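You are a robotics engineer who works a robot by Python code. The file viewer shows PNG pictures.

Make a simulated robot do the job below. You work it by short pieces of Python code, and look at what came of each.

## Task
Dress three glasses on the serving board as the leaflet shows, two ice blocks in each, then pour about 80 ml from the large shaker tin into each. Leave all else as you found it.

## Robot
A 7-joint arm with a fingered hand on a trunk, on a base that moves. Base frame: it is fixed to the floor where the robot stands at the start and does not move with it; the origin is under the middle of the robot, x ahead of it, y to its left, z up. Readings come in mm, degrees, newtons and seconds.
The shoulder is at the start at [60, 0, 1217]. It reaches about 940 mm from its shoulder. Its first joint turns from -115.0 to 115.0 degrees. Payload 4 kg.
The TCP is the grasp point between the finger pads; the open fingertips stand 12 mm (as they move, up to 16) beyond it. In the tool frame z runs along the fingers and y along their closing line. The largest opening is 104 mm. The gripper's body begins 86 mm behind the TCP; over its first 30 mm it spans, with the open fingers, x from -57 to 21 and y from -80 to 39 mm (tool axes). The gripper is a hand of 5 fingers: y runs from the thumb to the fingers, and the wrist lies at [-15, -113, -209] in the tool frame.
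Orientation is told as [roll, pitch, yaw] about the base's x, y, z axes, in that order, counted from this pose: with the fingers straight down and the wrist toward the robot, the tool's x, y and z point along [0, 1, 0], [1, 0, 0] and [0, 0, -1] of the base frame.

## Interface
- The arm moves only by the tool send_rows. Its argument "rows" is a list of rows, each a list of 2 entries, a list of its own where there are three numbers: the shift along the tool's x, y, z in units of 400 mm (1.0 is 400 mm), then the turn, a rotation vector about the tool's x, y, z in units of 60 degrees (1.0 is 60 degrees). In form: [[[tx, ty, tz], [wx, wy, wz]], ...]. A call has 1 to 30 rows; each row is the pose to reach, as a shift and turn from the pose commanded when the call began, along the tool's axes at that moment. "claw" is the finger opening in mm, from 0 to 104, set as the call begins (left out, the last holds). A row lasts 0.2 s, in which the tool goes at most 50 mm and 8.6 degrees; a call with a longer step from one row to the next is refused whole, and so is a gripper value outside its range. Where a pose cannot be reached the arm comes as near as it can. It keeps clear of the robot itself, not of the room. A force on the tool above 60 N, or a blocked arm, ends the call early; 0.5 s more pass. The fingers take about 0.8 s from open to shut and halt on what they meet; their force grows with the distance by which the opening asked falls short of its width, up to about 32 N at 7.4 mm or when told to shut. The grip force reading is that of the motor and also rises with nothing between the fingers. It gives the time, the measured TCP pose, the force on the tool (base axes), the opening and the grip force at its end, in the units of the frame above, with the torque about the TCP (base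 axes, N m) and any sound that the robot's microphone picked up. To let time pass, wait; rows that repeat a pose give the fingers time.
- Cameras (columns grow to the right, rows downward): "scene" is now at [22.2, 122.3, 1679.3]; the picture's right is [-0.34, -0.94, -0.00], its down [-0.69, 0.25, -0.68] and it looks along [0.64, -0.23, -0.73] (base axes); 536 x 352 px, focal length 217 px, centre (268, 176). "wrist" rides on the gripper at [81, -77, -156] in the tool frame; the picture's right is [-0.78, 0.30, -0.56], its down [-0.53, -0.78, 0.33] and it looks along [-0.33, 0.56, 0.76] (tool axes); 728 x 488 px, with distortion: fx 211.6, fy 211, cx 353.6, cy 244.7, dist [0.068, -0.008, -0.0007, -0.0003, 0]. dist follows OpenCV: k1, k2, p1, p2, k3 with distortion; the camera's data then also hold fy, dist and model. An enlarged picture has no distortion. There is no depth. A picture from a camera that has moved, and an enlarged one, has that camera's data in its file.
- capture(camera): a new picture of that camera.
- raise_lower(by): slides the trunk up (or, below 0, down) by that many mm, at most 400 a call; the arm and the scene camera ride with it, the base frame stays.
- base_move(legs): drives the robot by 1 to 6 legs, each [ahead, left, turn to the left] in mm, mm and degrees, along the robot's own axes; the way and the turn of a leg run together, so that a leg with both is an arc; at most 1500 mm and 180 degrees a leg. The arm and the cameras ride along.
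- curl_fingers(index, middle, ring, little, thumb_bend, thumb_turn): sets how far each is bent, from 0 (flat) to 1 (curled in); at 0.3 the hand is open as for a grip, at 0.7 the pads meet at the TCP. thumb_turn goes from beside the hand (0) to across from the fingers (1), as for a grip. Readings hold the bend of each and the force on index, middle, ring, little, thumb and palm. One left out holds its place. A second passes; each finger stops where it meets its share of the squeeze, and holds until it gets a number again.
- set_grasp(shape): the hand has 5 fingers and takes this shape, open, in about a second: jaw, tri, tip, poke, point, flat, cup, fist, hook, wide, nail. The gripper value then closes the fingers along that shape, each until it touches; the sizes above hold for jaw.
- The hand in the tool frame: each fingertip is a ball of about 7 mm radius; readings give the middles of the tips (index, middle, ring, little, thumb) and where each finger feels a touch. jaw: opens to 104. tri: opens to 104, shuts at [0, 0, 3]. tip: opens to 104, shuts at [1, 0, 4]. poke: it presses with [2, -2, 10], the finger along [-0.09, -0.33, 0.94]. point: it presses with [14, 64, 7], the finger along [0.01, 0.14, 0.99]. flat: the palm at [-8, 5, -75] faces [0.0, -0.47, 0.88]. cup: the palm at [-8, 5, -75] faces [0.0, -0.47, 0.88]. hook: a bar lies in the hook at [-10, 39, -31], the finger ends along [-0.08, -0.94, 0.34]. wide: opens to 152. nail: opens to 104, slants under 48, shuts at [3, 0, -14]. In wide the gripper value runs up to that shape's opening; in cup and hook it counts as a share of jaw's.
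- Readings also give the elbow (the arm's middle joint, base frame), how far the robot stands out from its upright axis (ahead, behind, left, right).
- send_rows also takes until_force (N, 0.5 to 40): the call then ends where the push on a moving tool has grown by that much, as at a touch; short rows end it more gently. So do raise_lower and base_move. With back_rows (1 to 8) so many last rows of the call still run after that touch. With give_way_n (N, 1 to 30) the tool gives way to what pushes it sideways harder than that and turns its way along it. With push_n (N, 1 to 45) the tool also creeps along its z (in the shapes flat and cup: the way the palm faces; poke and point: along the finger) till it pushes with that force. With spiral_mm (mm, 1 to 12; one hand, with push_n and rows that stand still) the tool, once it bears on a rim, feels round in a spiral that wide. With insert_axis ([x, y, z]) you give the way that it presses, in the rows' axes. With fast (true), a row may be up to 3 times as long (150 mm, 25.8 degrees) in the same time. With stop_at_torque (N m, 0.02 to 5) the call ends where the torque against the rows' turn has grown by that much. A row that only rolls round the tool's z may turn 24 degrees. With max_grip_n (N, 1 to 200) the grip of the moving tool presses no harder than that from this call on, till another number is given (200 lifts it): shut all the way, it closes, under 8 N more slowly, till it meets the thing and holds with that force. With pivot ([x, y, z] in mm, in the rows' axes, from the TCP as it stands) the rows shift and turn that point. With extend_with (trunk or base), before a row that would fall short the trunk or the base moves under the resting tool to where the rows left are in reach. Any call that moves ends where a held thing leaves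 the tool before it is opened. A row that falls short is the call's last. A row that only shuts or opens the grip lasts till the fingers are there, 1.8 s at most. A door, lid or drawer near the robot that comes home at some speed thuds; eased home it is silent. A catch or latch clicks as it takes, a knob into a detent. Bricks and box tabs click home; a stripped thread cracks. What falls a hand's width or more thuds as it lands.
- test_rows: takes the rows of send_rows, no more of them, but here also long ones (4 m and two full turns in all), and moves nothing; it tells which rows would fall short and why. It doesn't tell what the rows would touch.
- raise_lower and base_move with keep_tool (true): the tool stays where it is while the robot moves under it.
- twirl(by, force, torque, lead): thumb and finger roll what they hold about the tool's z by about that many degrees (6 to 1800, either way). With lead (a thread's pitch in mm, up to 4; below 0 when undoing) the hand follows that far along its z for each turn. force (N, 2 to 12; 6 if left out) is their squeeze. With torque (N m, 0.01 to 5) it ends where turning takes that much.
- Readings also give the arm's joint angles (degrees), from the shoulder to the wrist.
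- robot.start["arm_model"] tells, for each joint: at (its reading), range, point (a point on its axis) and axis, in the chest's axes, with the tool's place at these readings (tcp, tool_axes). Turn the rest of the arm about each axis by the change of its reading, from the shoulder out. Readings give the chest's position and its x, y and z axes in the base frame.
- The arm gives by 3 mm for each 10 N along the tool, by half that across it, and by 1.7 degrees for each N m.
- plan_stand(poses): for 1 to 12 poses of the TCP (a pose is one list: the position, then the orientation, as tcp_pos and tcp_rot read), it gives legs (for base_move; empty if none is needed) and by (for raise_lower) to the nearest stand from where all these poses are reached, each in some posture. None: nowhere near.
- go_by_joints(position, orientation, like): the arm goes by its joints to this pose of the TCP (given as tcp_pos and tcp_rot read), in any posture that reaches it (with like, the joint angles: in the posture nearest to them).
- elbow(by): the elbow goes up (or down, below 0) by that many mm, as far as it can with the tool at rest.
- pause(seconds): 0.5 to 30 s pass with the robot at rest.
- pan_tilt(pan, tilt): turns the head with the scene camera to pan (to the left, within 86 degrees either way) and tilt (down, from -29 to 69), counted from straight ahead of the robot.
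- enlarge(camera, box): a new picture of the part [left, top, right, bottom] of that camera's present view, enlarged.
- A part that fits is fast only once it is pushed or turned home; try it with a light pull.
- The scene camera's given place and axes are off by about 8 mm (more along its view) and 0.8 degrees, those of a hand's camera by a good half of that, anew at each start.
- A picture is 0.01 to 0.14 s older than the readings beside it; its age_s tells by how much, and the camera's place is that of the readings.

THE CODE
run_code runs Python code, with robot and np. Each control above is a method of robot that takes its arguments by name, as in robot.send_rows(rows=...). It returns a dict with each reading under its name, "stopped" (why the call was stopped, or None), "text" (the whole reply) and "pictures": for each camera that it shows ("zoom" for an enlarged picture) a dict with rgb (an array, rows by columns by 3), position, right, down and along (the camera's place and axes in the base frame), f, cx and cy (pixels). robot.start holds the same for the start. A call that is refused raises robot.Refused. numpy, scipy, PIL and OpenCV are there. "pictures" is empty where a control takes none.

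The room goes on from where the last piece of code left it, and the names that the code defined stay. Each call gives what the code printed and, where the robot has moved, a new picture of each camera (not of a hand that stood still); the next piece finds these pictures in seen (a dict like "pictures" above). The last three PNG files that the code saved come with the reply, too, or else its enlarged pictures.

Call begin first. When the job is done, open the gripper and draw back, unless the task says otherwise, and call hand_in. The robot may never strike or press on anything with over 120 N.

Request:
begin()

```text
The code runs in /workdir/runs/start0.
t: 0.0
tcp_pos: [287.9, -347.6, 1041.8]
tcp_rot: [0.0, 0.0, 0.0]
ft_force: [0.2, -0.3, 0.5]
wrist_torque: [0.03, 0.01, 0.02]
gripper_width: 103.6
finger_force: 0.0
shape: jaw
bend: [0.3, 0.3, 0.3, 0.3, 0.3, 0.97]
finger forces: [0.0, 0.0, 0.0, 0.1, 0.1, 0.1]
fingertips: [[5.9, 57.4, 3.1], [-10.9, 58.8, 3.5], [-27.5, 58.3, -0.3], [-42.8, 57.1, -18.7], [0.2, -58.0, 2.2]]
joint angles: [83.1, 28.2, 12.5, 114.0, 51.8, 38.3, -114.3]
elbow: [78.0, -166.8, 1526.0]
trunk travel left (down, up): [-797.0, 193.0]
robot x, y, heading: [-0.4, 2.2, -0.0]
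stands out: [364.0, 276.0, 276.0, 421.0]
chest position: [0.7, -1.1, 1215.9]
chest axes: [[1.0, 0.0, -0.0004], [0.0, 1.0, 0.0006], [0.0004, -0.0006, 1.0]]
head pan, tilt: [-19.8, 47.1]
at 0 s; pictures: scene, wrist
```

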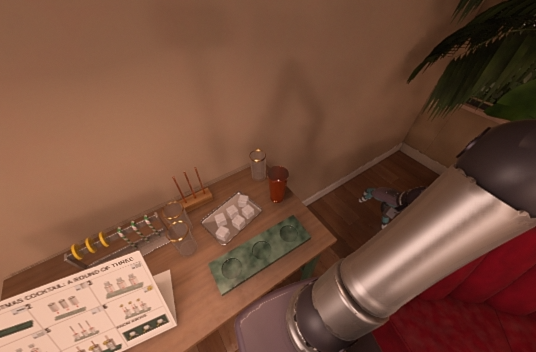

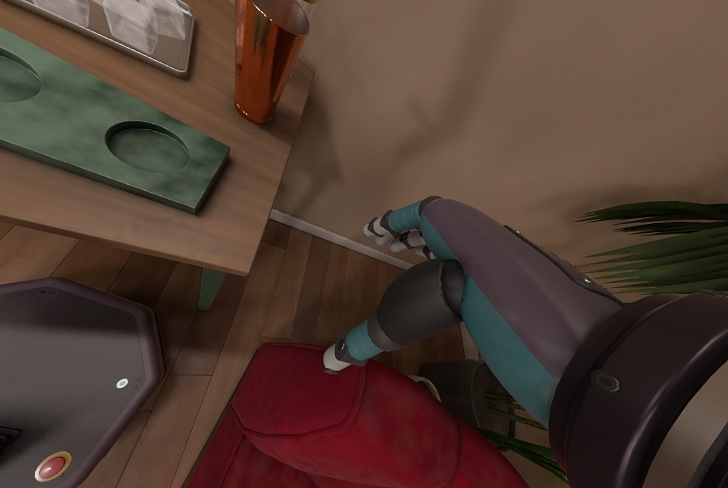

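```python
import numpy as np, cv2, json
from PIL import Image
print({k:(v if k not in('pictures',) else None) for k,v in robot.start.items() if k!='text'})
r=robot.pan_tilt(pan=25,tilt=55)
p=robot.capture(camera='scene')
print(p.keys()); print({k:v for k,v in p['pictures']['scene'].items() if k!='rgb'})
Image.fromarray(p['pictures']['scene']['rgb']).resize((1608,1056),Image.LANCZOS).save('a.png')
```

```text
{'stopped': None, 't': 0.0, 'tcp_pos': [287.9, -347.6, 1041.8], 'tcp_rot': [0.0, 0.0, 0.0], 'ft_force': [0.2, -0.3, 0.5], 'wrist_torque': [0.03, 0.01, 0.02], 'gripper_width': 103.6, 'finger_force': 0.0, 'shape': 'jaw', 'bend': [0.3, 0.3, 0.3, 0.3, 0.3, 0.97], 'finger forces': [0.0, 0.0, 0.0, 0.1, 0.1, 0.1], 'fingertips': [[5.9, 57.4, 3.1], [-10.9, 58.8, 3.5], [-27.5, 58.3, -0.3], [-42.8, 57.1, -18.7], [0.2, -58.0, 2.2]], 'joint angles': [83.1, 28.2, 12.5, 114.0, 51.8, 38.3, -114.3], 'elbow': [78.0, -166.8, 1526.0], 'trunk travel left (down, up)': [-797.0, 193.0], 'robot x, y, heading': [-0.4, 2.2, -0.0], 'stands out': [364.0, 276.0, 276.0, 421.0], 'chest position': [0.7, -1.1, 1215.9], 'chest axes': [[1.0, 0.0, -0.0004], [0.0, 1.0, 0.0006], [0.0004, -0.0006, 1.0]], 'head pan, tilt': [-19.8, 47.1], 'pictures': None, 'arm_model': {'at': [83.08, 28.23, 12.52, 114.01, 51.82, 38.34, -114.32], 'range': [[-112.0, 112.0], [-18.0, 155.0], [-147.0, 147.0], [2.0, 152.0], [-164.0, 164.0], [-115.0, 115.0], [-172.0, 172.0]], 'point': [[59.6, 0.7, -99.9], [59.5, 0.8, 0.1], [65.5, -48.4, 92.7], [79.4, -163.3, 308.6], [109.4, -226.7, 221.3], [173.3, -361.3, 35.7], [215.4, -361.4, -20.2]], 'axis': [[0.0004, -0.0006, -1.0], [0.9927, 0.1205, 0.0003], [0.0567, -0.4689, 0.8814], [0.9461, 0.3073, 0.1027], [0.2683, -0.5657, -0.7798], [0.7275, -0.4116, 0.5489], [0.6021, -0.0005, -0.7984]],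 'slides': [False, False, False, False, False, False, False], 'tcp': [286.8, -346.4, -173.5], 'tool_axes': [[0.0, 1.0, -0.0006], [1.0, 0.0, 0.0004], [0.0004, -0.0006, -1.0]]}}
dict_keys(['stopped', 'text', 'taken', 'pictures'])
{'position': array([  11.3,  184.7, 1667.8]), 'right': array([ 4.229e-01, -9.062e-01, -7.000e-04]), 'down': array([-0.7431, -0.3464, -0.5726]), 'along': array([ 0.5186,  0.2427, -0.8198]), 'f': 217.0, 'cx': 268.0, 'cy': 176.0, 'age_s': 0.053}
at 2 s; pictures: scene, wrist, a.png
```

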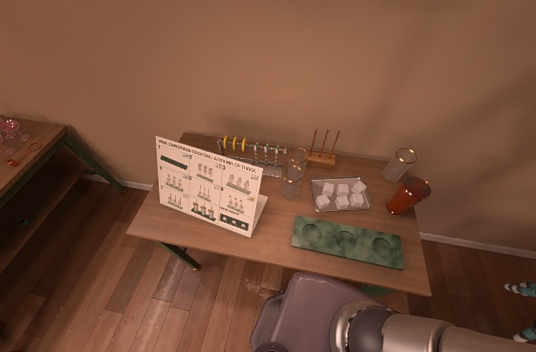

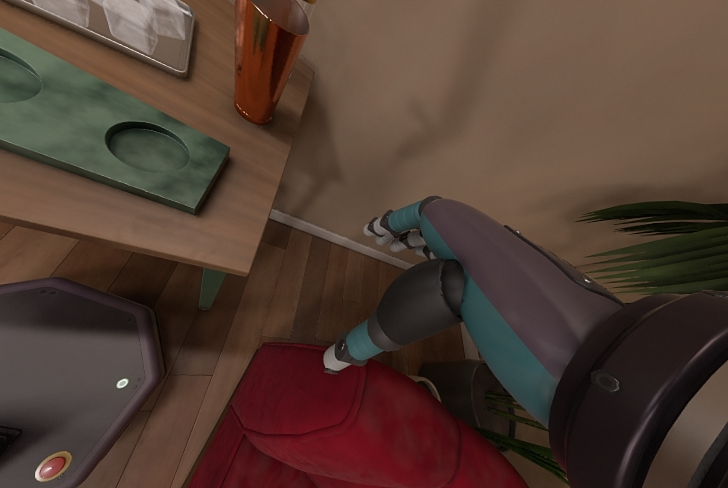

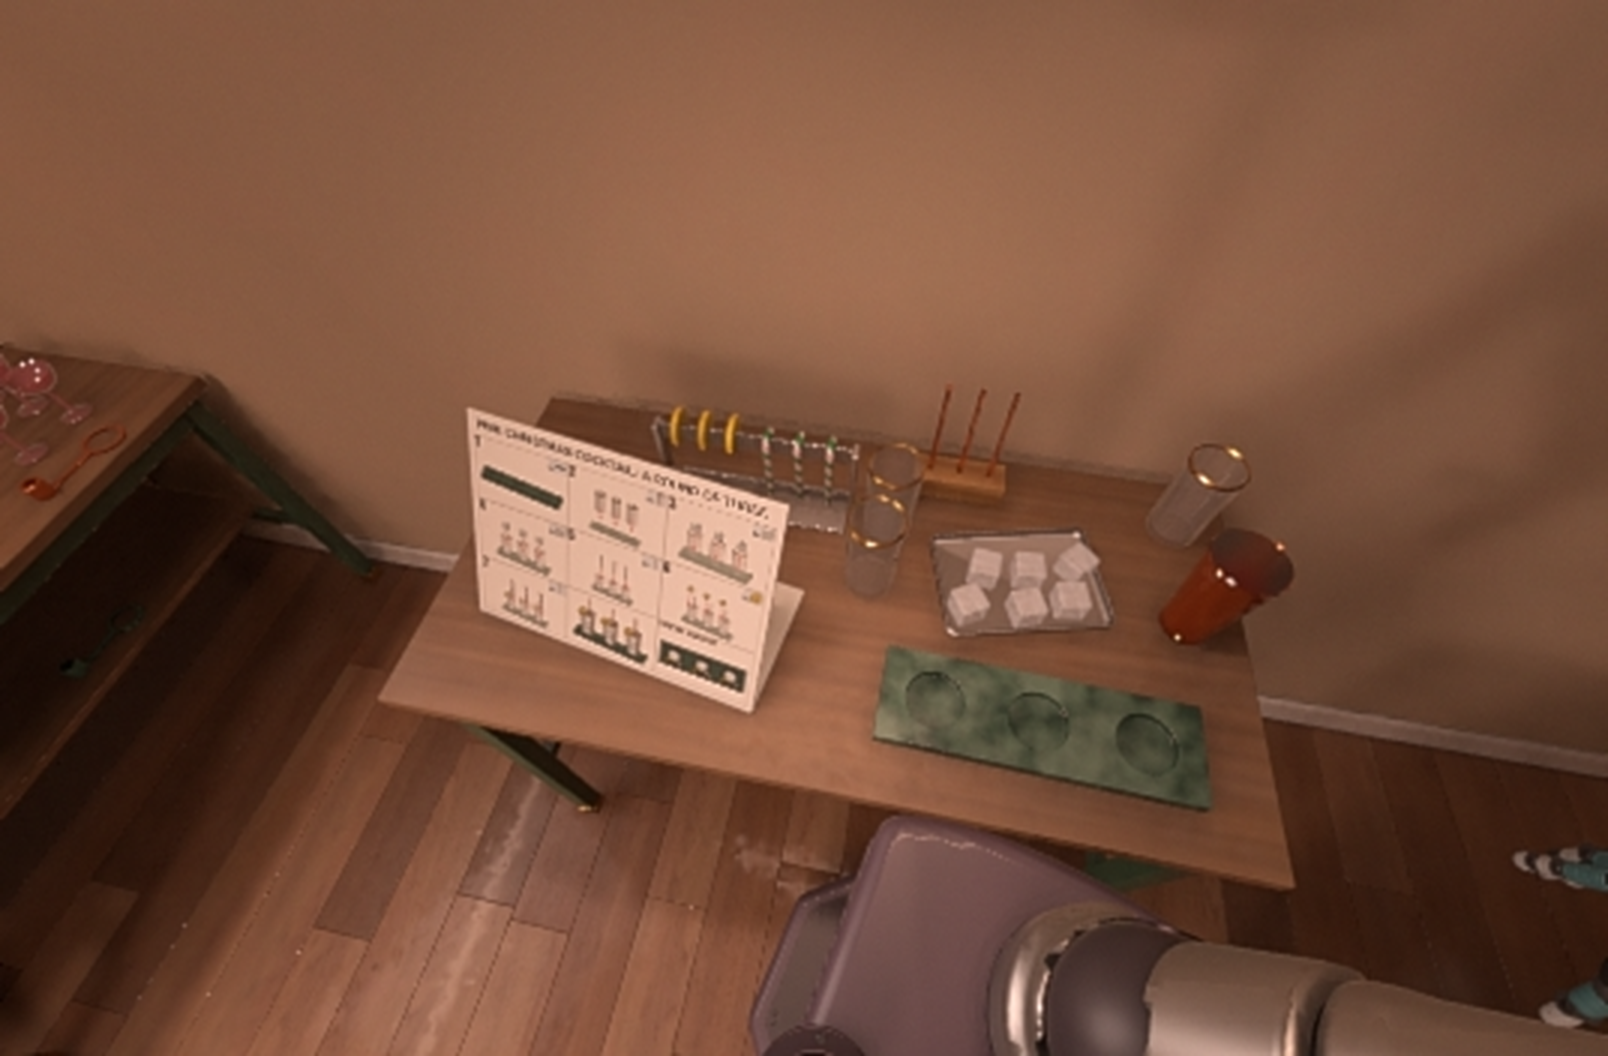

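```python
def zoom(cam,box,name=None):
    p=robot.enlarge(camera=cam,box=box)['pictures']['zoom']
    if name: Image.fromarray(p['rgb']).save(name)
    return p
z=zoom('scene',[150,130,275,240],'a.png'); print(z['rgb'].shape,{k:v for k,v in z.items() if k!='rgb'})
z=zoom('scene',[210,120,345,210],'b.png')
z=zoom('scene',[285,140,440,275],'c.png')
```

```text
(352, 536, 3) {'position': array([  11.3,  184.7, 1667.8]), 'right': array([ 4.229e-01, -9.062e-01, -7.000e-04]), 'down': array([-0.7431, -0.3464, -0.5726]), 'along': array([ 0.5186,  0.2427, -0.8198]), 'f': 694.3, 'cx': 445.6, 'cy': 147.2, 'age_s': 0.053}
at 2 s; pictures: a.png, b.png, c.png
```

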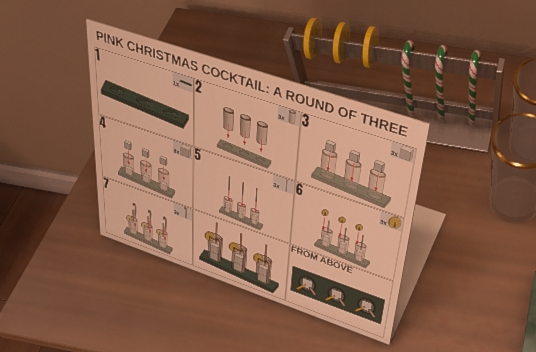

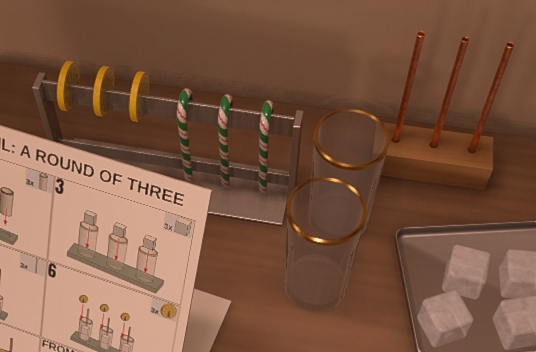

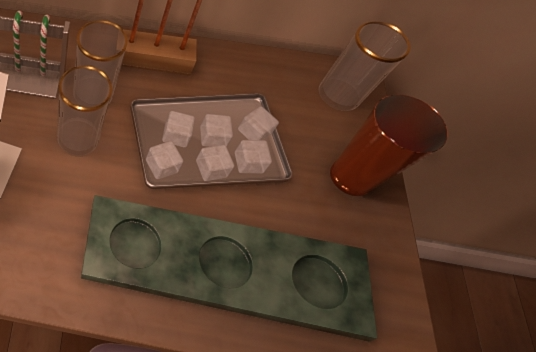

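```python
def zs(cam,box,name,s=2):
    p=zoom(cam,box)
    im=Image.fromarray(p['rgb']); im.resize((im.width*s,im.height*s),Image.LANCZOS).save(name)
    return p
zs('scene',[185,185,265,238],'a.png',3)
zs('scene',[150,135,230,188],'b.png',3)
zs('scene',[150,168,230,221],'c.png',3)
```

```text
at 2 s; pictures: a.png, b.png, c.png
```

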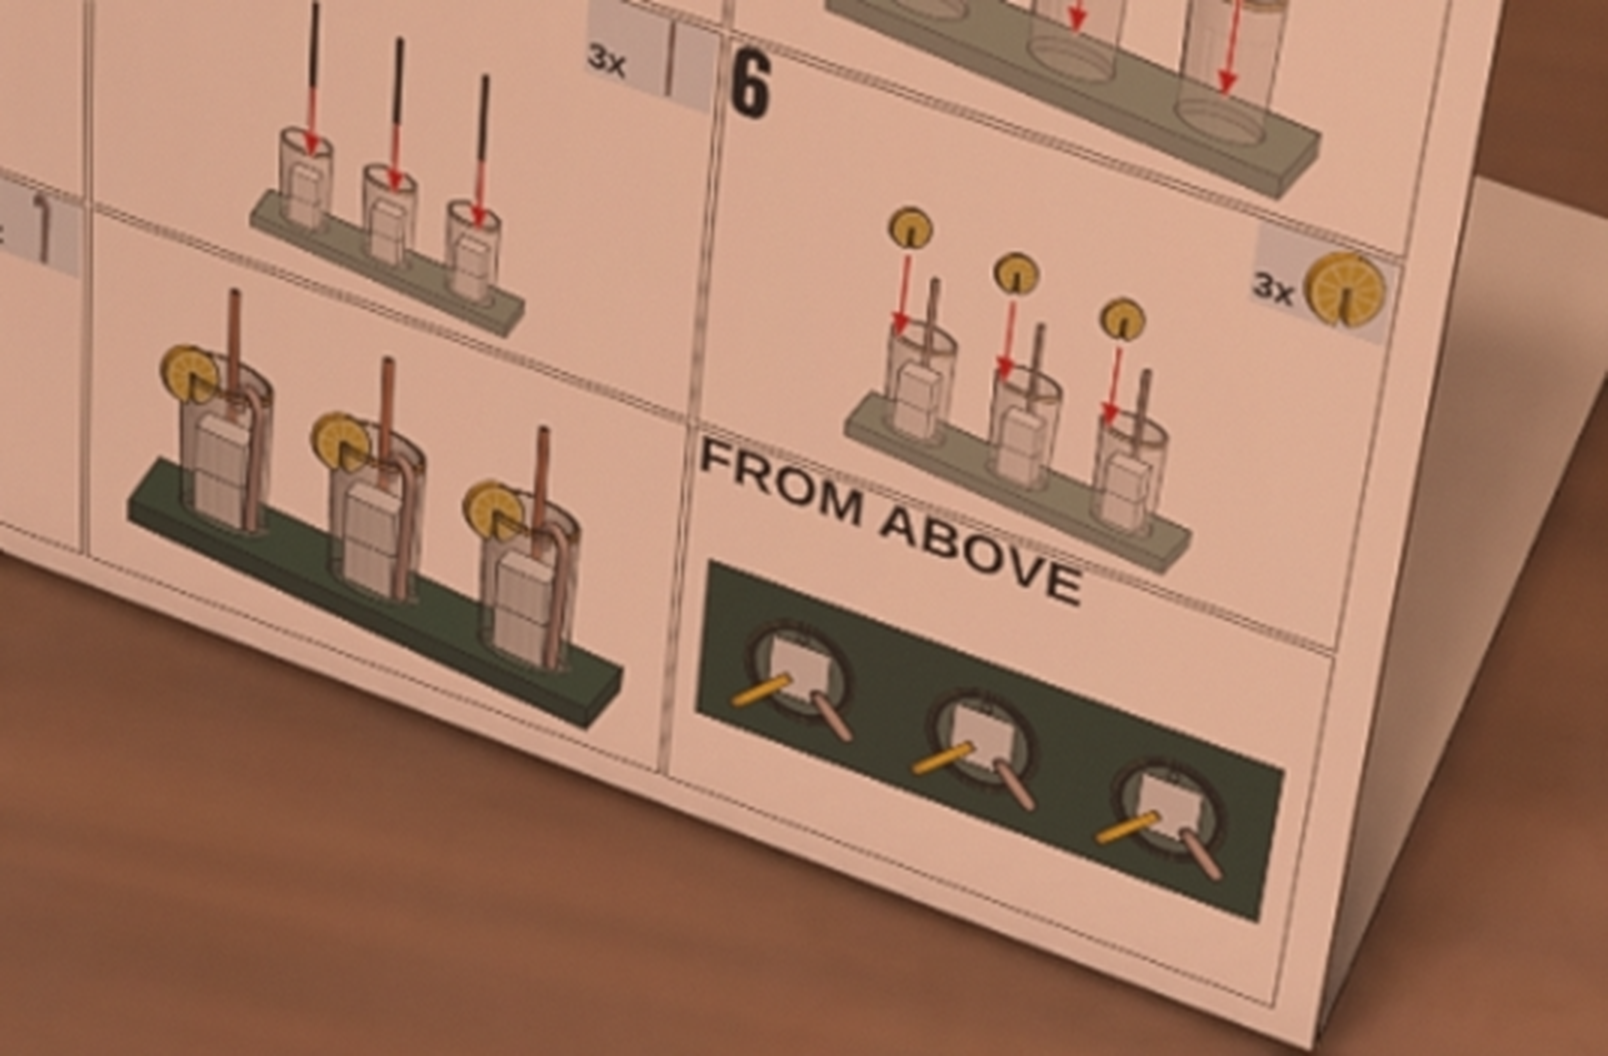

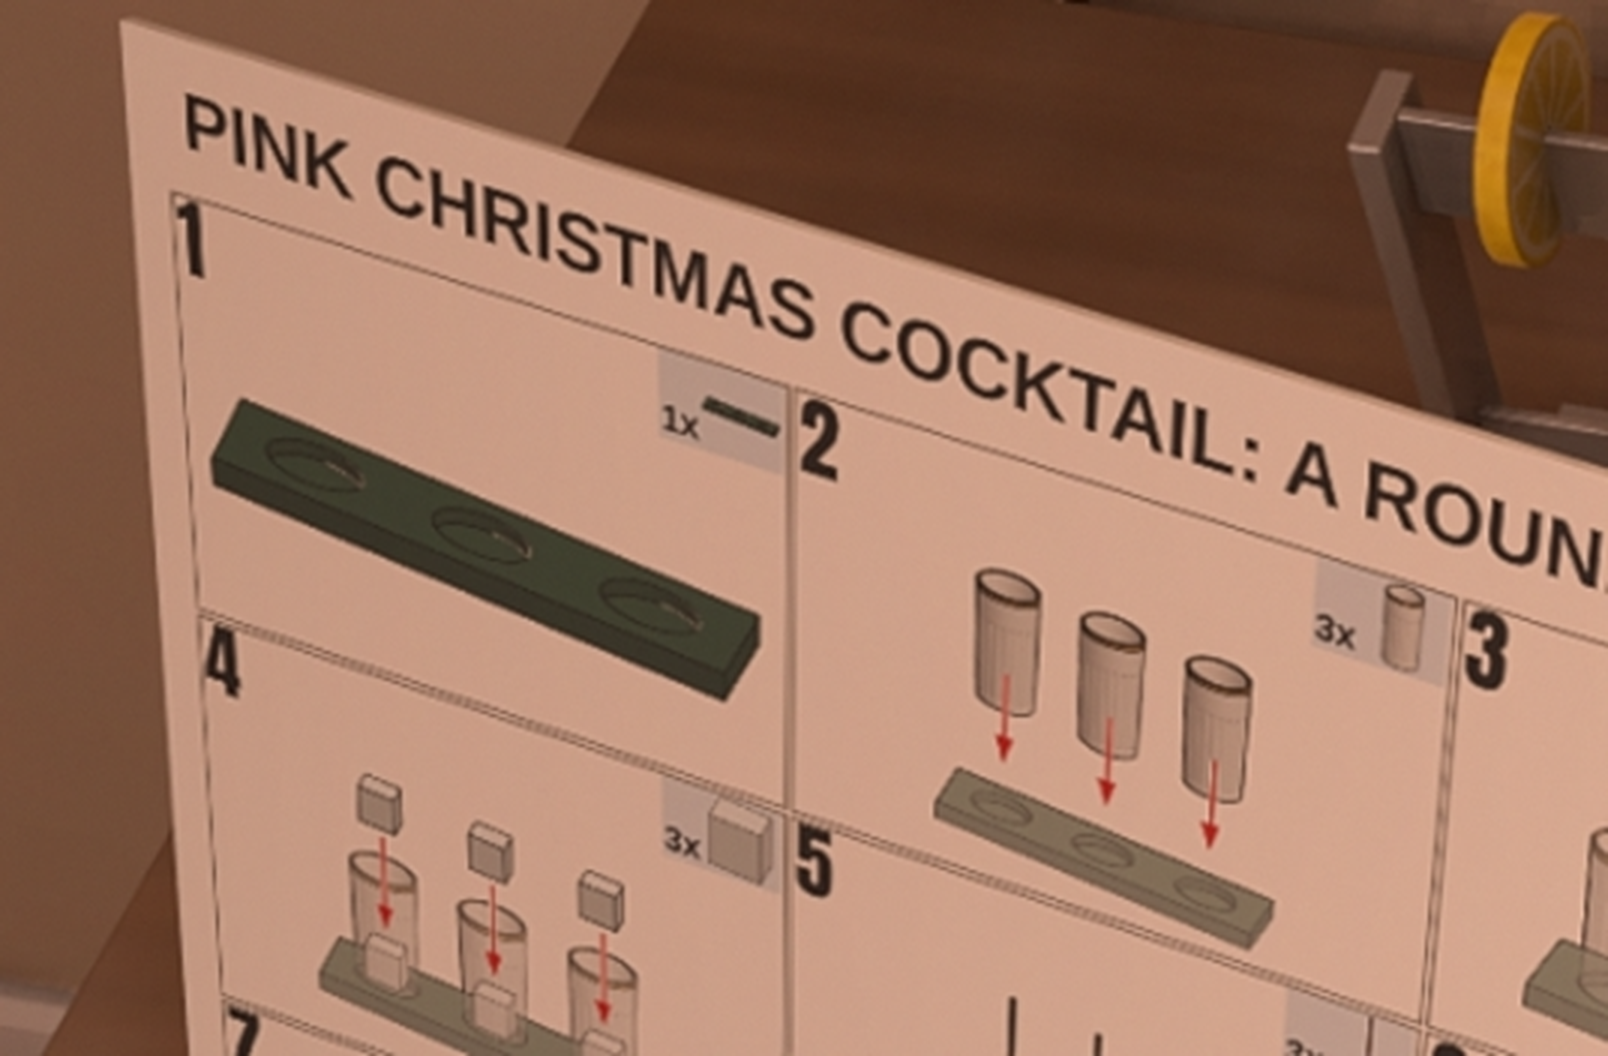

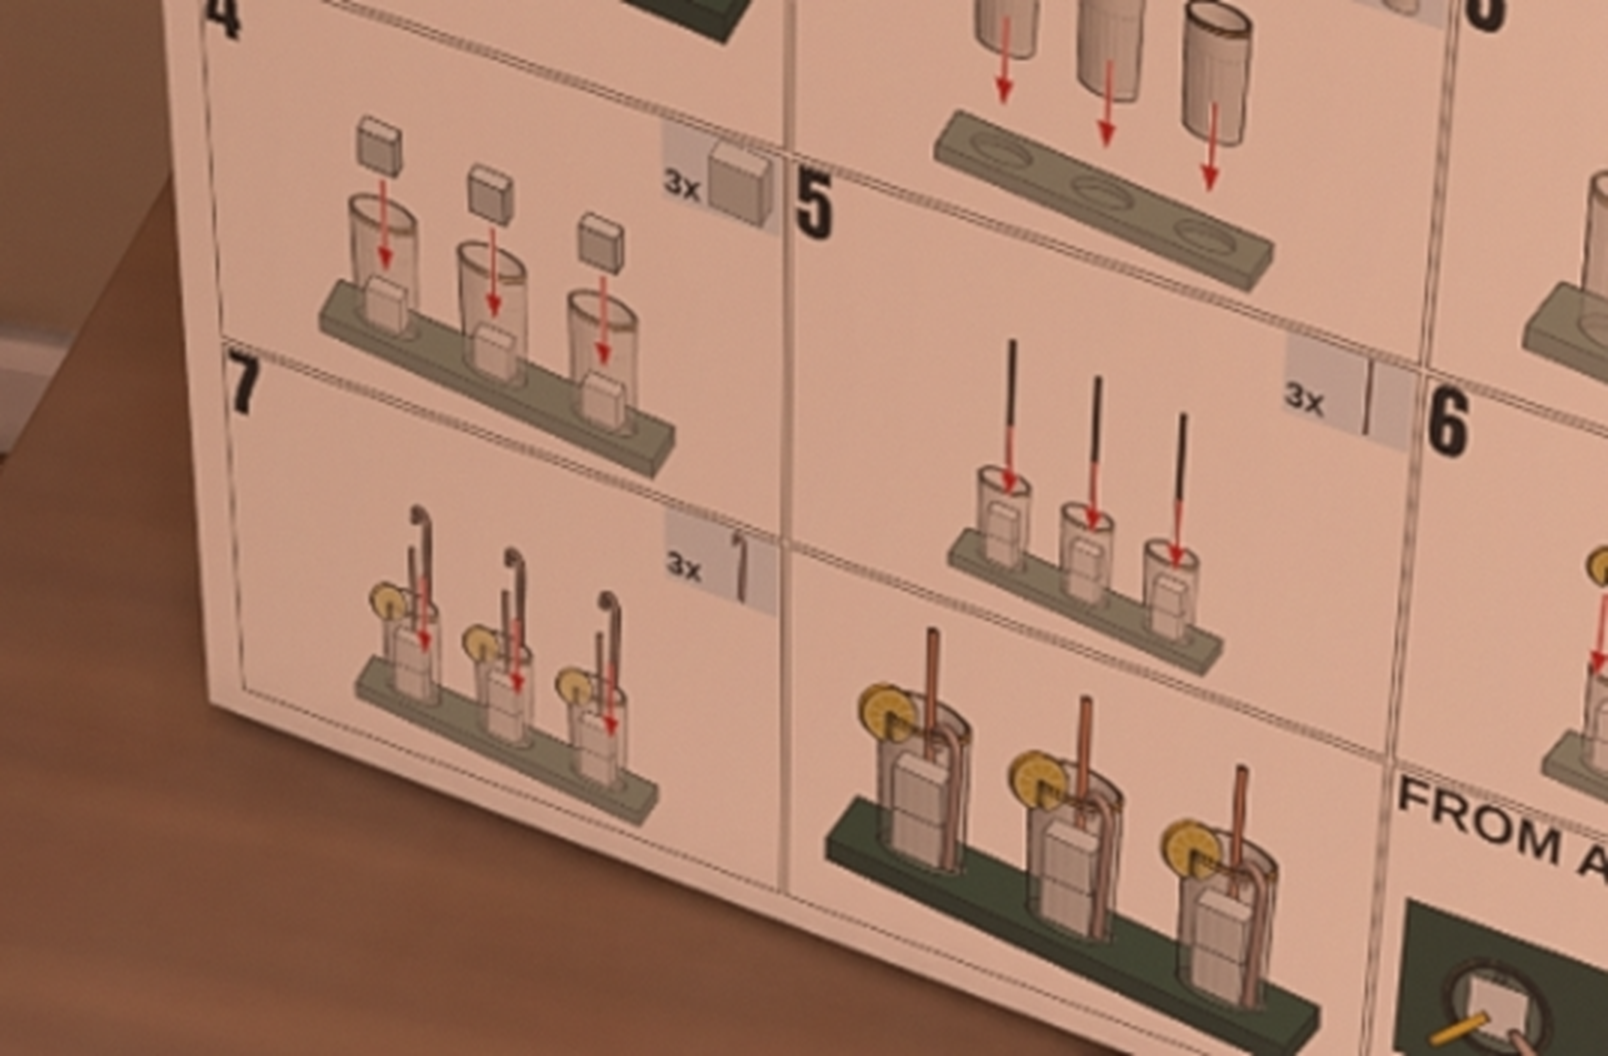

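```python
robot.pan_tilt(pan=80,tilt=40)
p=robot.capture(camera='scene')['pictures']['scene']
Image.fromarray(p['rgb']).resize((1072,704),Image.LANCZOS).save('a.png')
zs('scene',[180,90,400,235],'b.png',2)
robot.pan_tilt(pan=-80,tilt=40)
p=robot.capture(camera='scene')['pictures']['scene']
Image.fromarray(p['rgb']).resize((1072,704),Image.LANCZOS).save('c.png')
robot.pan_tilt(pan=15,tilt=58)
```

```text
at 8 s; pictures: scene, wrist, a.png, b.png, c.png
```

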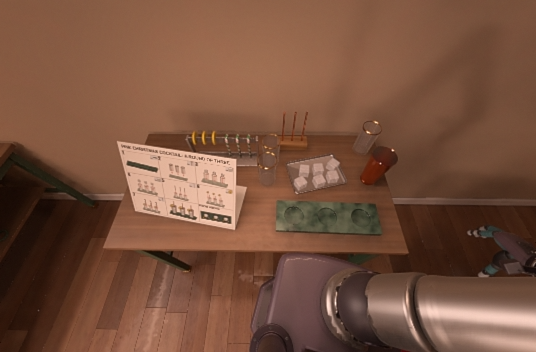

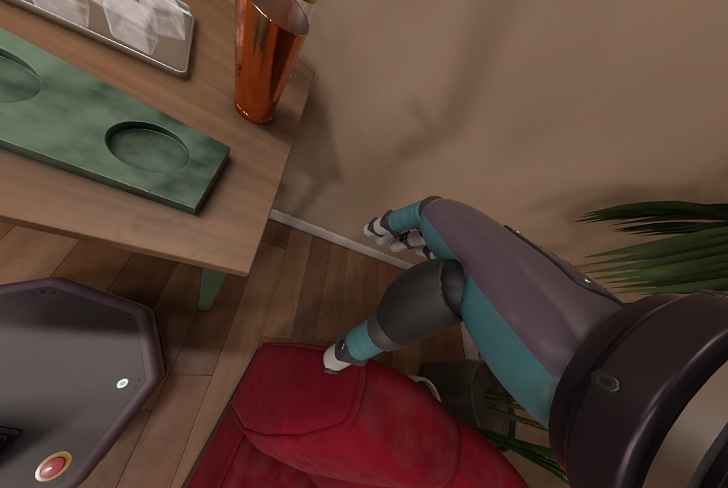

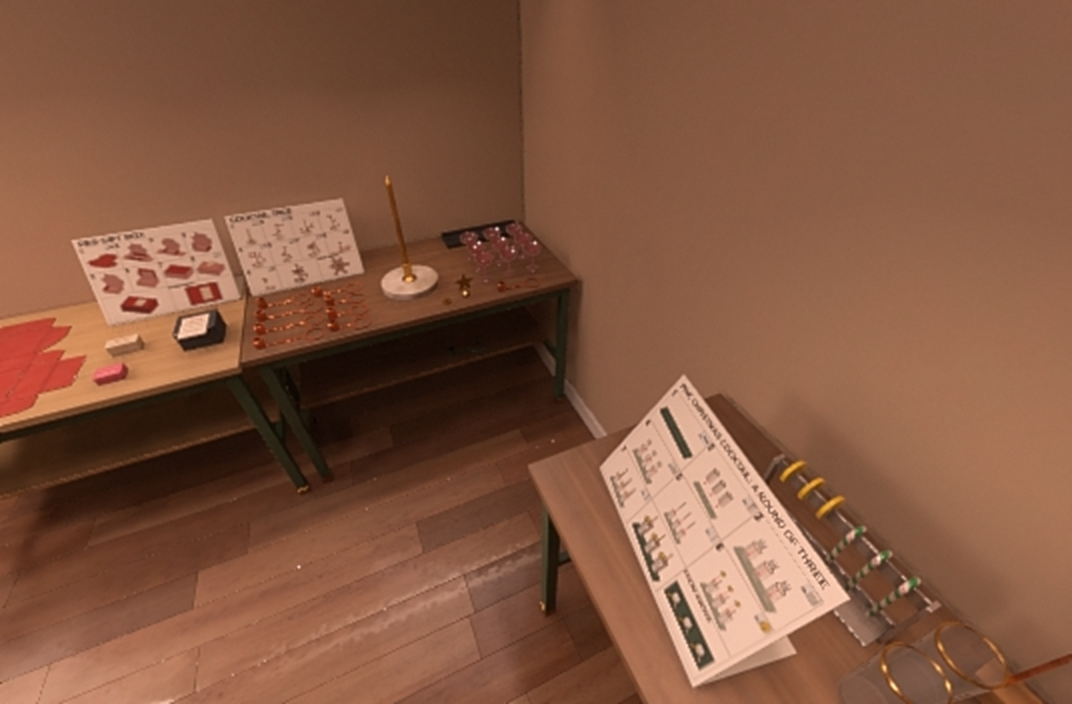

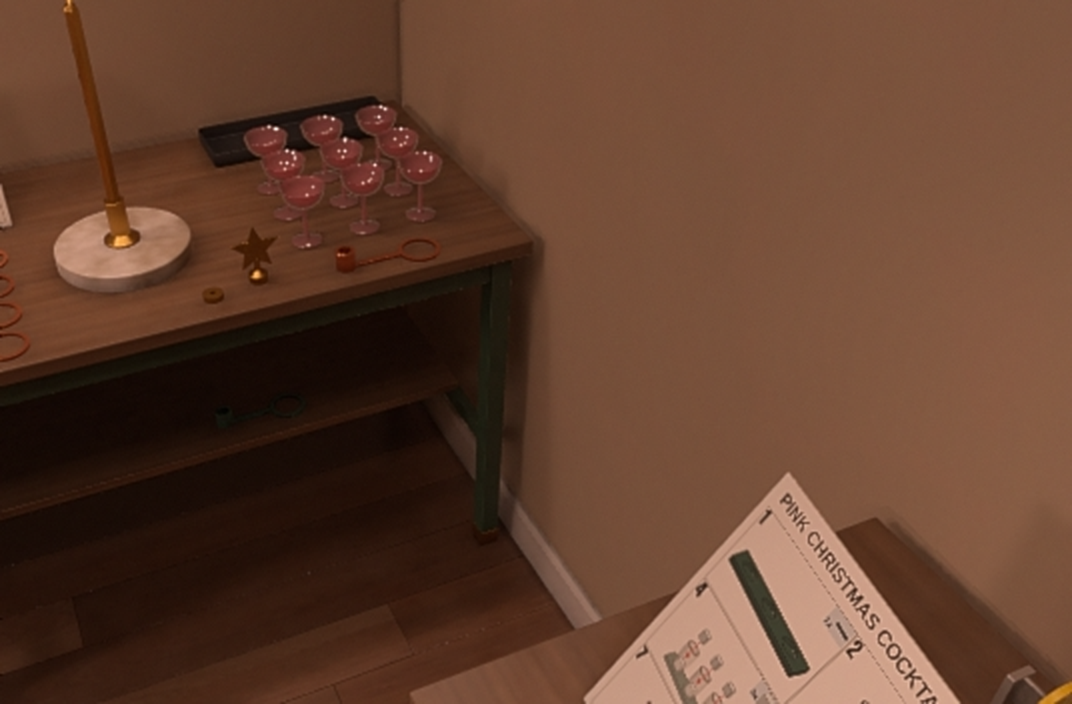

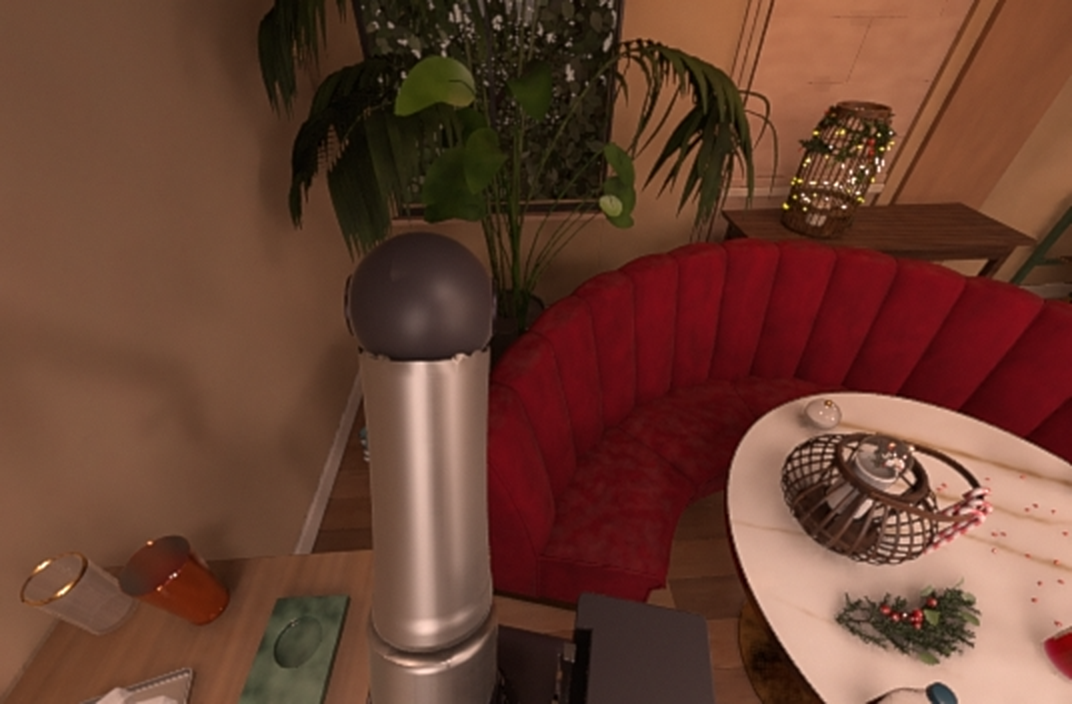

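```python
from scipy.spatial.transform import Rotation as Rot
from scipy.optimize import least_squares
np.set_printoptions(precision=1,suppress=True,linewidth=160)
def cap(cam): return robot.capture(camera=cam)['pictures'][cam]
def camR(p): return np.array([p['right'],p['down'],p['along']],float).T
def ray(p,u,v):
    if 'dist' in p and p['dist'] is not None:
        K=np.array([[p.get('fx',p['f']),0,p['cx']],[0,p['fy'],p['cy']],[0,0,1]])
        x,y=cv2.undistortPoints(np.array([[[u,v]]],float),K,np.array(p['dist'],float))[0,0]
    else: x,y=(u-p['cx'])/p['f'],(v-p['cy'])/p['f']
    d=camR(p)@np.array([x,y,1.]); return np.array(p['position'],float),d/np.linalg.norm(d)
def proj(p,X):
    X=np.atleast_2d(np.array(X,float)); c=(X-np.array(p['position']))@camR(p)
    if 'dist' in p and p['dist'] is not None:
        K=np.array([[p.get('fx',p['f']),0,p['cx']],[0,p['fy'],p['cy']],[0,0,1]])
        return cv2.projectPoints(c,np.zeros(3),np.zeros(3),K,np.array(p['dist'],float))[0][:,0]
    return np.c_[c[:,0]/c[:,2]*p['f']+p['cx'],c[:,1]/c[:,2]*p['f']+p['cy']]
def onz(p,u,v,z):
    o,d=ray(p,u,v); return o+d*(z-o[2])/d[2]
def tri(*obs):
    A=np.zeros((3,3));b=np.zeros(3);rs=[ray(*o) for o in obs]
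    for o,d in rs:
        M=np.eye(3)-np.outer(d,d);A+=M;b+=M@o
    X=np.linalg.solve(A,b)
    return X,np.array([np.linalg.norm(np.cross(X-o,d)) for o,d in rs])
S=cap('scene');W=cap('wrist')
print({k:v for k,v in W.items() if k!='rgb'})
print(tri((S,409,254),(W,248,275)))
print(tri((S,382,234),(W,196,208)))
print(tri((S,377,204),(W,229,147)))
Image.fromarray(S['rgb']).resize((1608,1056),Image.LANCZOS).save('a.png')
Z1=zs('scene',[255,105,420,260],'b.png',3)
```

```text
{'position': array([ 210.9, -267.3, 1198.5]), 'right': array([ 0.3, -0.8,  0.6]), 'down': array([-0.8, -0.5, -0.3]), 'along': array([ 0.6, -0.3, -0.8]), 'f': 211.6, 'cx': 353.6, 'cy': 244.7, 'fy': 211.0, 'dist': array([ 0.1, -0. , -0. , -0. ,  0. ]), 'model': 'radial', 'age_s': 0.029}
(array([ 312.1, -275.4,  848.7]), array([4., 4.]))
(array([ 355.2, -172.8,  868.4]), array([2.9, 2.9]))
(array([ 467.2, -148.3,  880.9]), array([4.1, 4.1]))
at 8 s; pictures: a.png, b.png
```

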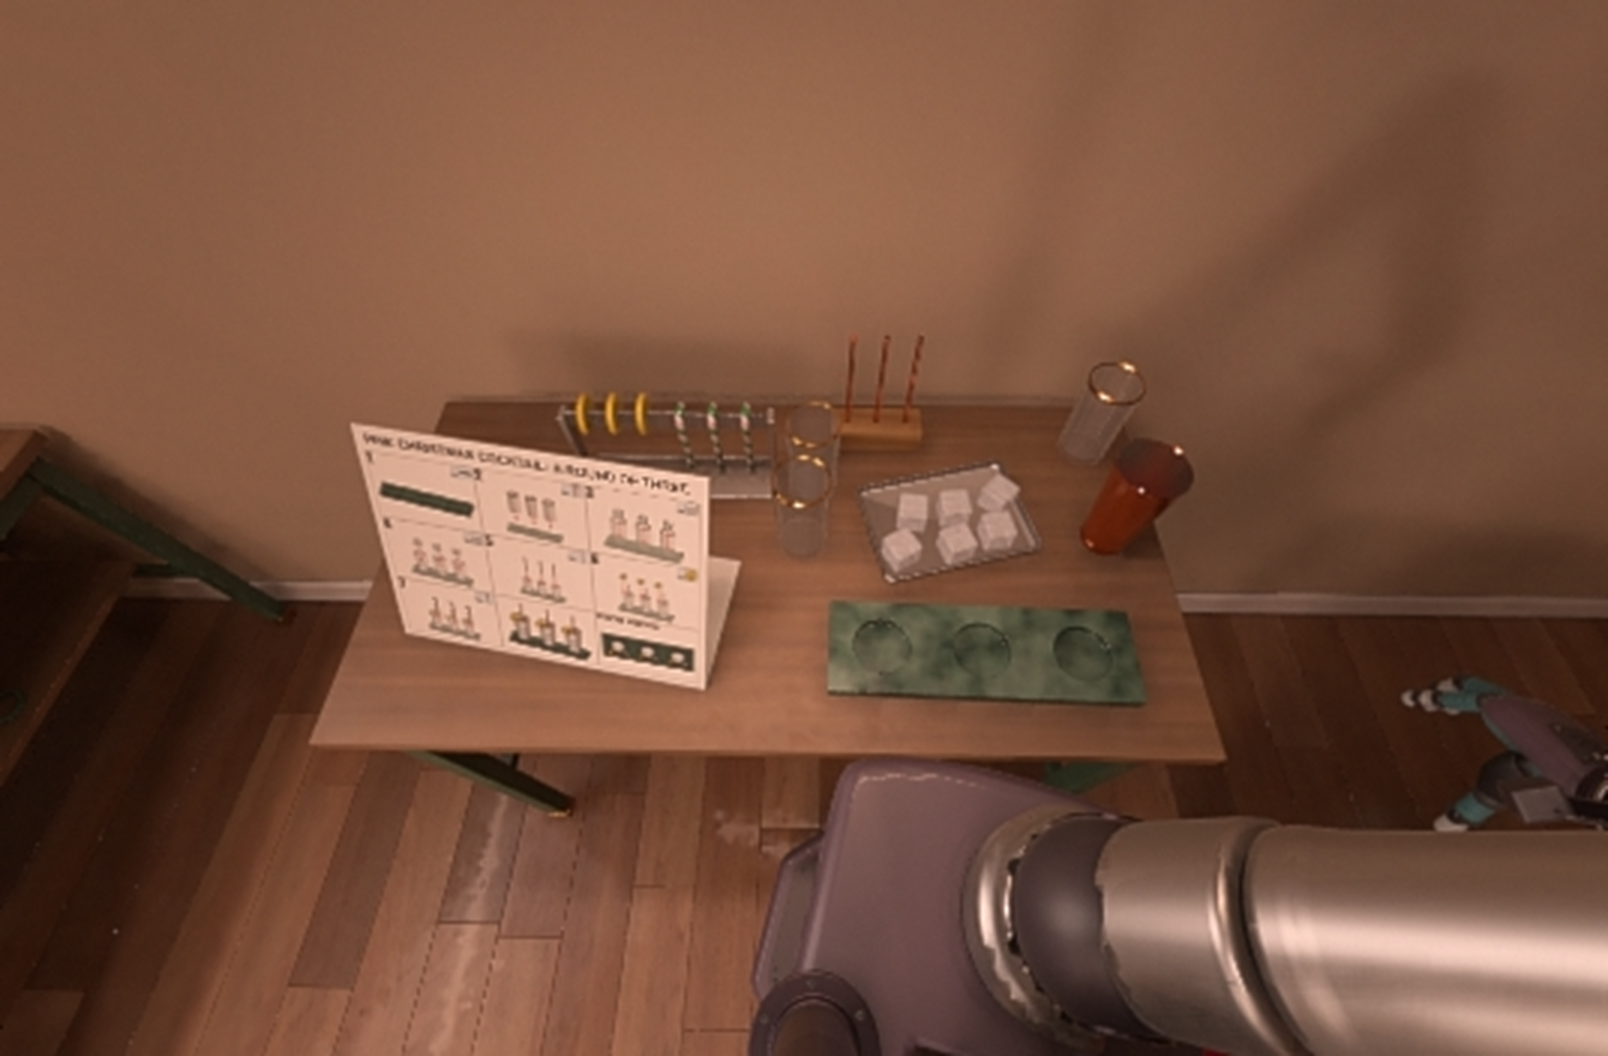

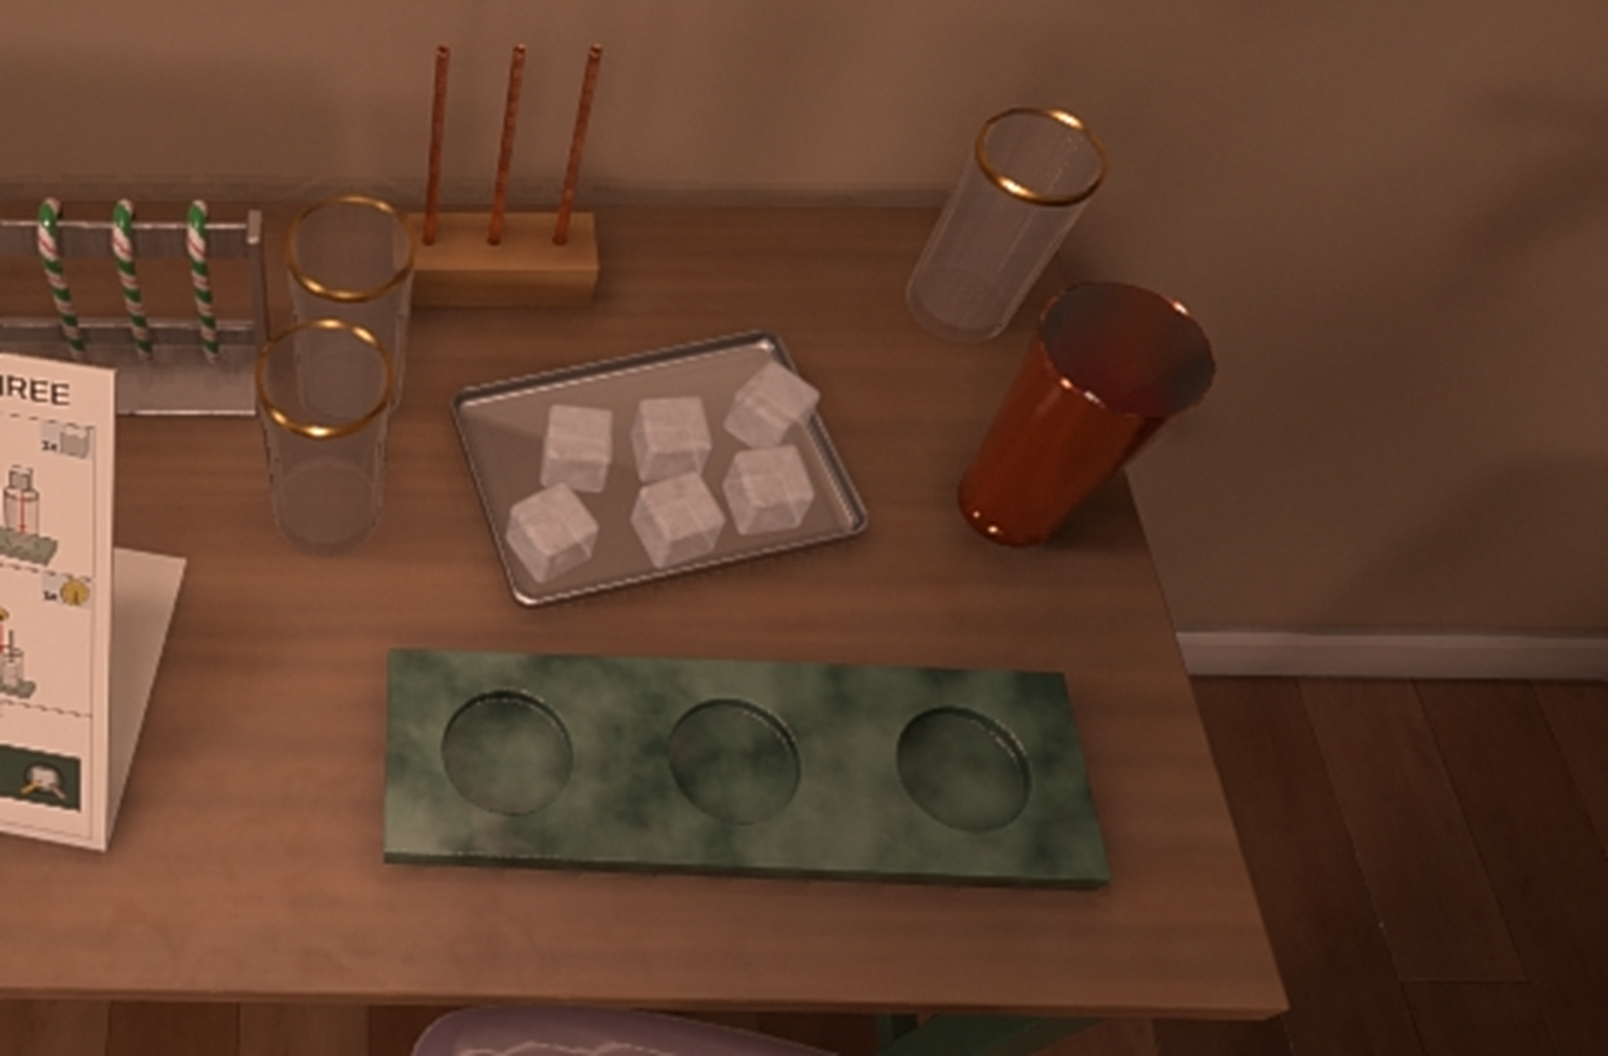

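```python
def Z(p,u,v,z,s=3): return onz(p,u/s,v/s,z)
T=852
for n,(u,v) in dict(FL=(313,742),FR=(1224,757),BL=(447,401),BR=(1110,408),leafFR=(705,688),leafBR=(740,562),leafFL=(406,633)).items(): print(n,Z(S,u,v,T))
for n,(u,v,z) in dict(bFL=(386,853,T+18),bFR=(1109,880,T+18),bBL=(388,650,T+18),bBR=(1063,673,T+18),w1=(507,752,T+18),w2=(735,760,T+18),w3=(963,768,T+18),
  g1b=(328,503,T),g2b=(352,385,T),g3b=(958,298,T),tinb=(1012,498,T),g1t=(324,378,T+140),g2t=(351,248,T+140),g3t=(1040,156,T+140),tint=(1126,350,T+170),
  s1=(430,242,T+35),s2=(494,242,T+35),s3=(560,242,T+35),ice1=(555,515,T+40),ice2=(580,430,T+40),ice3=(670,420,T+40),ice4=(680,503,T+40),ice5=(772,472,T+40),ice6=(780,390,T+40)).items(): print(n,Z(Z1,u,v,z))
```

```text
FL [ 51.7 802.9 852. ]
FR [ 320.2 -270.4  852. ]
BL [593.  947.1 852. ]
BR [ 863.5 -128.1  852. ]
leafFR [239.1 362.9 852. ]
leafBR [425.6 376.5 852. ]
leafFL [207.  774.7 852. ]
bFL [270.5 209.1 870. ]
bFR [ 357.2 -173.5  870. ]
bBL [389.9 237.3 870. ]
bBR [ 477.6 -148.9  870. ]
w1 [345.2 156.6 870. ]
w2 [373.9  30.6 870. ]
w3 [402.3 -94.5 870. ]
g1b [489.8 300.9 852. ]
g2b [584.3 309.4 852. ]
g3b [767.2 -83.7 852. ]
tinb [ 607.1 -124.   852. ]
g1t [486.4 302.  992. ]
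g2t [583.  311.4 992. ]
g3t [766.4 -84.5 992. ]
tint [ 595.7 -120.  1022. ]
s1 [691.4 281.9 887. ]
s2 [702.8 239.2 887. ]
s3 [714.6 195.1 887. ]
ice1 [493.6 158.9 892. ]
ice2 [559.3 154.9 892. ]
ice3 [581.6 101.1 892. ]
ice4 [521.8  86.6 892. ]
ice5 [558.9  34.6 892. ]
ice6 [623.1  36.2 892. ]
at 8 s; pictures: none, as the robot has not moved
```

```python
R0=np.array([[0,1,0],[1,0,0],[0,0,-1.]]).T
def rpy2R(r): return Rot.from_euler('xyz',r,degrees=True).as_matrix()@R0
def R2rpy(R): return Rot.from_matrix(R@R0.T).as_euler('xyz',degrees=True)
def Rax(a,deg): a=np.array(a,float); return Rot.from_rotvec(a/np.linalg.norm(a)*np.radians(deg)).as_matrix()
TH=14.0
RT=Rax([0,0,1],TH)
def B(u,v=None,z=None):
    p=np.array(u,float) if v is None else np.array([u,v,z],float)
    return p@RT.T
def U(p): return np.array(p,float)@RT
def down(yaw): return rpy2R([0,0,yaw+TH])   # yaw in table frame
ST={}
def upd(r):
    if 'tcp_pos' in r:
        ST.clear(); ST.update(r)
    return r
def cur(): return np.array(ST['tcp_pos'],float),rpy2R(ST['tcp_rot'])
def brief(r=None):
    r=r or ST
    p=np.array(r['tcp_pos']);R=RT.T@rpy2R(r['tcp_rot'])
    print('t',r['t'],'stop',r['stopped'],'uvz',U(p),'rpyT',R2rpy(R),'F',r['ft_force'],'w',r['gripper_width'],'ff',r['finger forces'],'J',r['joint angles'],'elb',U(r['elbow']), [ (k,r[k]) for k in r if 'sound' in k or 'heard' in k])
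def mkrows(poses,p0=None,Rc=None):
    if p0 is None: p0,Rc=cur()
    return [[list(map(float,Rc.T@(p-p0)/400)),list(map(float,Rot.from_matrix(Rc.T@R).as_rotvec(degrees=True)/60))] for p,R in poses]
def interp(p0,Ra,p1,Rb,v=35,w=7,ease=True):
    rv=Rot.from_matrix(Ra.T@Rb).as_rotvec(); L=np.linalg.norm(p1-p0); A=np.degrees(np.linalg.norm(rv))
    k=max(L/v,A/w)
    n=max(1,int(np.ceil(k*(1.5 if ease and k>1 else 1))))
    out=[]
    for i in range(1,n+1):
        s=i/n
        if ease and k>1: s=3*s*s-2*s**3
        out.append((p0+(p1-p0)*s,Ra@Rot.from_rotvec(rv*s).as_matrix()))
    return out
def run(poses,**kw):
    base=cur()
    for i in range(0,len(poses),30):
        ch=poses[i:i+30]
        r=upd(robot.send_rows(rows=mkrows(ch,*base),**kw))
        if r['stopped']: print('STOPPED',r['stopped']); break
        if 'short' in r['text']: print('SHORT:',[l for l in r['text'].split('\n') if 'short' in l])
        base=ch[-1]
    return r
def go(uvz=None,R=None,v=35,w=7,ease=True,**kw):
    p0,Ra=cur()
    p1=p0 if uvz is None else B(uvz); Rb=Ra if R is None else R
    return run(interp(p0,Ra,p1,Rb,v,w,ease),**kw)
def rel(d,**kw): return go(U(cur()[0])+np.array(d,float),**kw)
def test(*ps):
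    r=robot.test_rows(rows=mkrows([(B(p),R) for p,R in ps])); return r['text']
upd(robot.pause(seconds=0.5)); brief(); print(ST['text'])
print(test(([300,-300,1180],down(0)),([400,-100,1180],down(0)),([450,100,1180],down(0)),([545,175,1000],down(0))))
```

```text
t 8.6 stop None uvz [ 195.4 -407.2 1042. ] rpyT [  0.1   0.  -14. ] F [-0.6, -0.1, 0.2] w 103.6 ff [0.0, 0.1, 0.0, 0.1, 0.0, 0.0] J [83.0, 28.2, 12.5, 113.9, 51.7, 38.4, -114.2] elb [  35.3 -180.7 1526. ] []
t: 8.6
tcp_pos: [288.1, -347.8, 1042.0]
tcp_rot: [0.1, 0.0, 0.0]
ft_force: [-0.6, -0.1, 0.2]
mean force: [0.31, -0.18, -0.11]
wrist_torque: [-0.03, -0.02, 0.0]
gripper_width: 103.6
finger_force: 0.2
shape: jaw
bend: [0.3, 0.3, 0.3, 0.3, 0.3, 0.97]
finger forces: [0.0, 0.1, 0.0, 0.1, 0.0, 0.0]
fingertips: [[5.9, 57.4, 3.1], [-10.9, 58.8, 3.5], [-27.5, 58.3, -0.3], [-42.8, 57.1, -18.7], [0.2, -58.0, 2.2]]
joint angles: [83.0, 28.2, 12.5, 113.9, 51.7, 38.4, -114.2]
elbow: [78.0, -166.8, 1526.0]
trunk travel left (down, up): [-797.0, 193.0]
robot x, y, heading: [-0.4, 2.2, -0.0]
stands out: [364.0, 276.0, 276.0, 421.0]
chest position: [0.7, -1.1, 1215.9]
chest axes: [[1.0, 0.0, -0.0004], [0.0, 1.0, 0.0006], [0.0004, -0.0006, 1.0]]
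head pan, tilt: [15.0, 57.9]
every row is in reach
fingertips at the last pose, as now bent (base frame): [[540.0, 322.0, 997.0], [546.0, 306.0, 996.0], [550.0, 289.0, 1000.0], [551.0, 274.0, 1019.0], [428.0, 288.0, 998.0]]
at 9 s; pictures: scene, wrist
```

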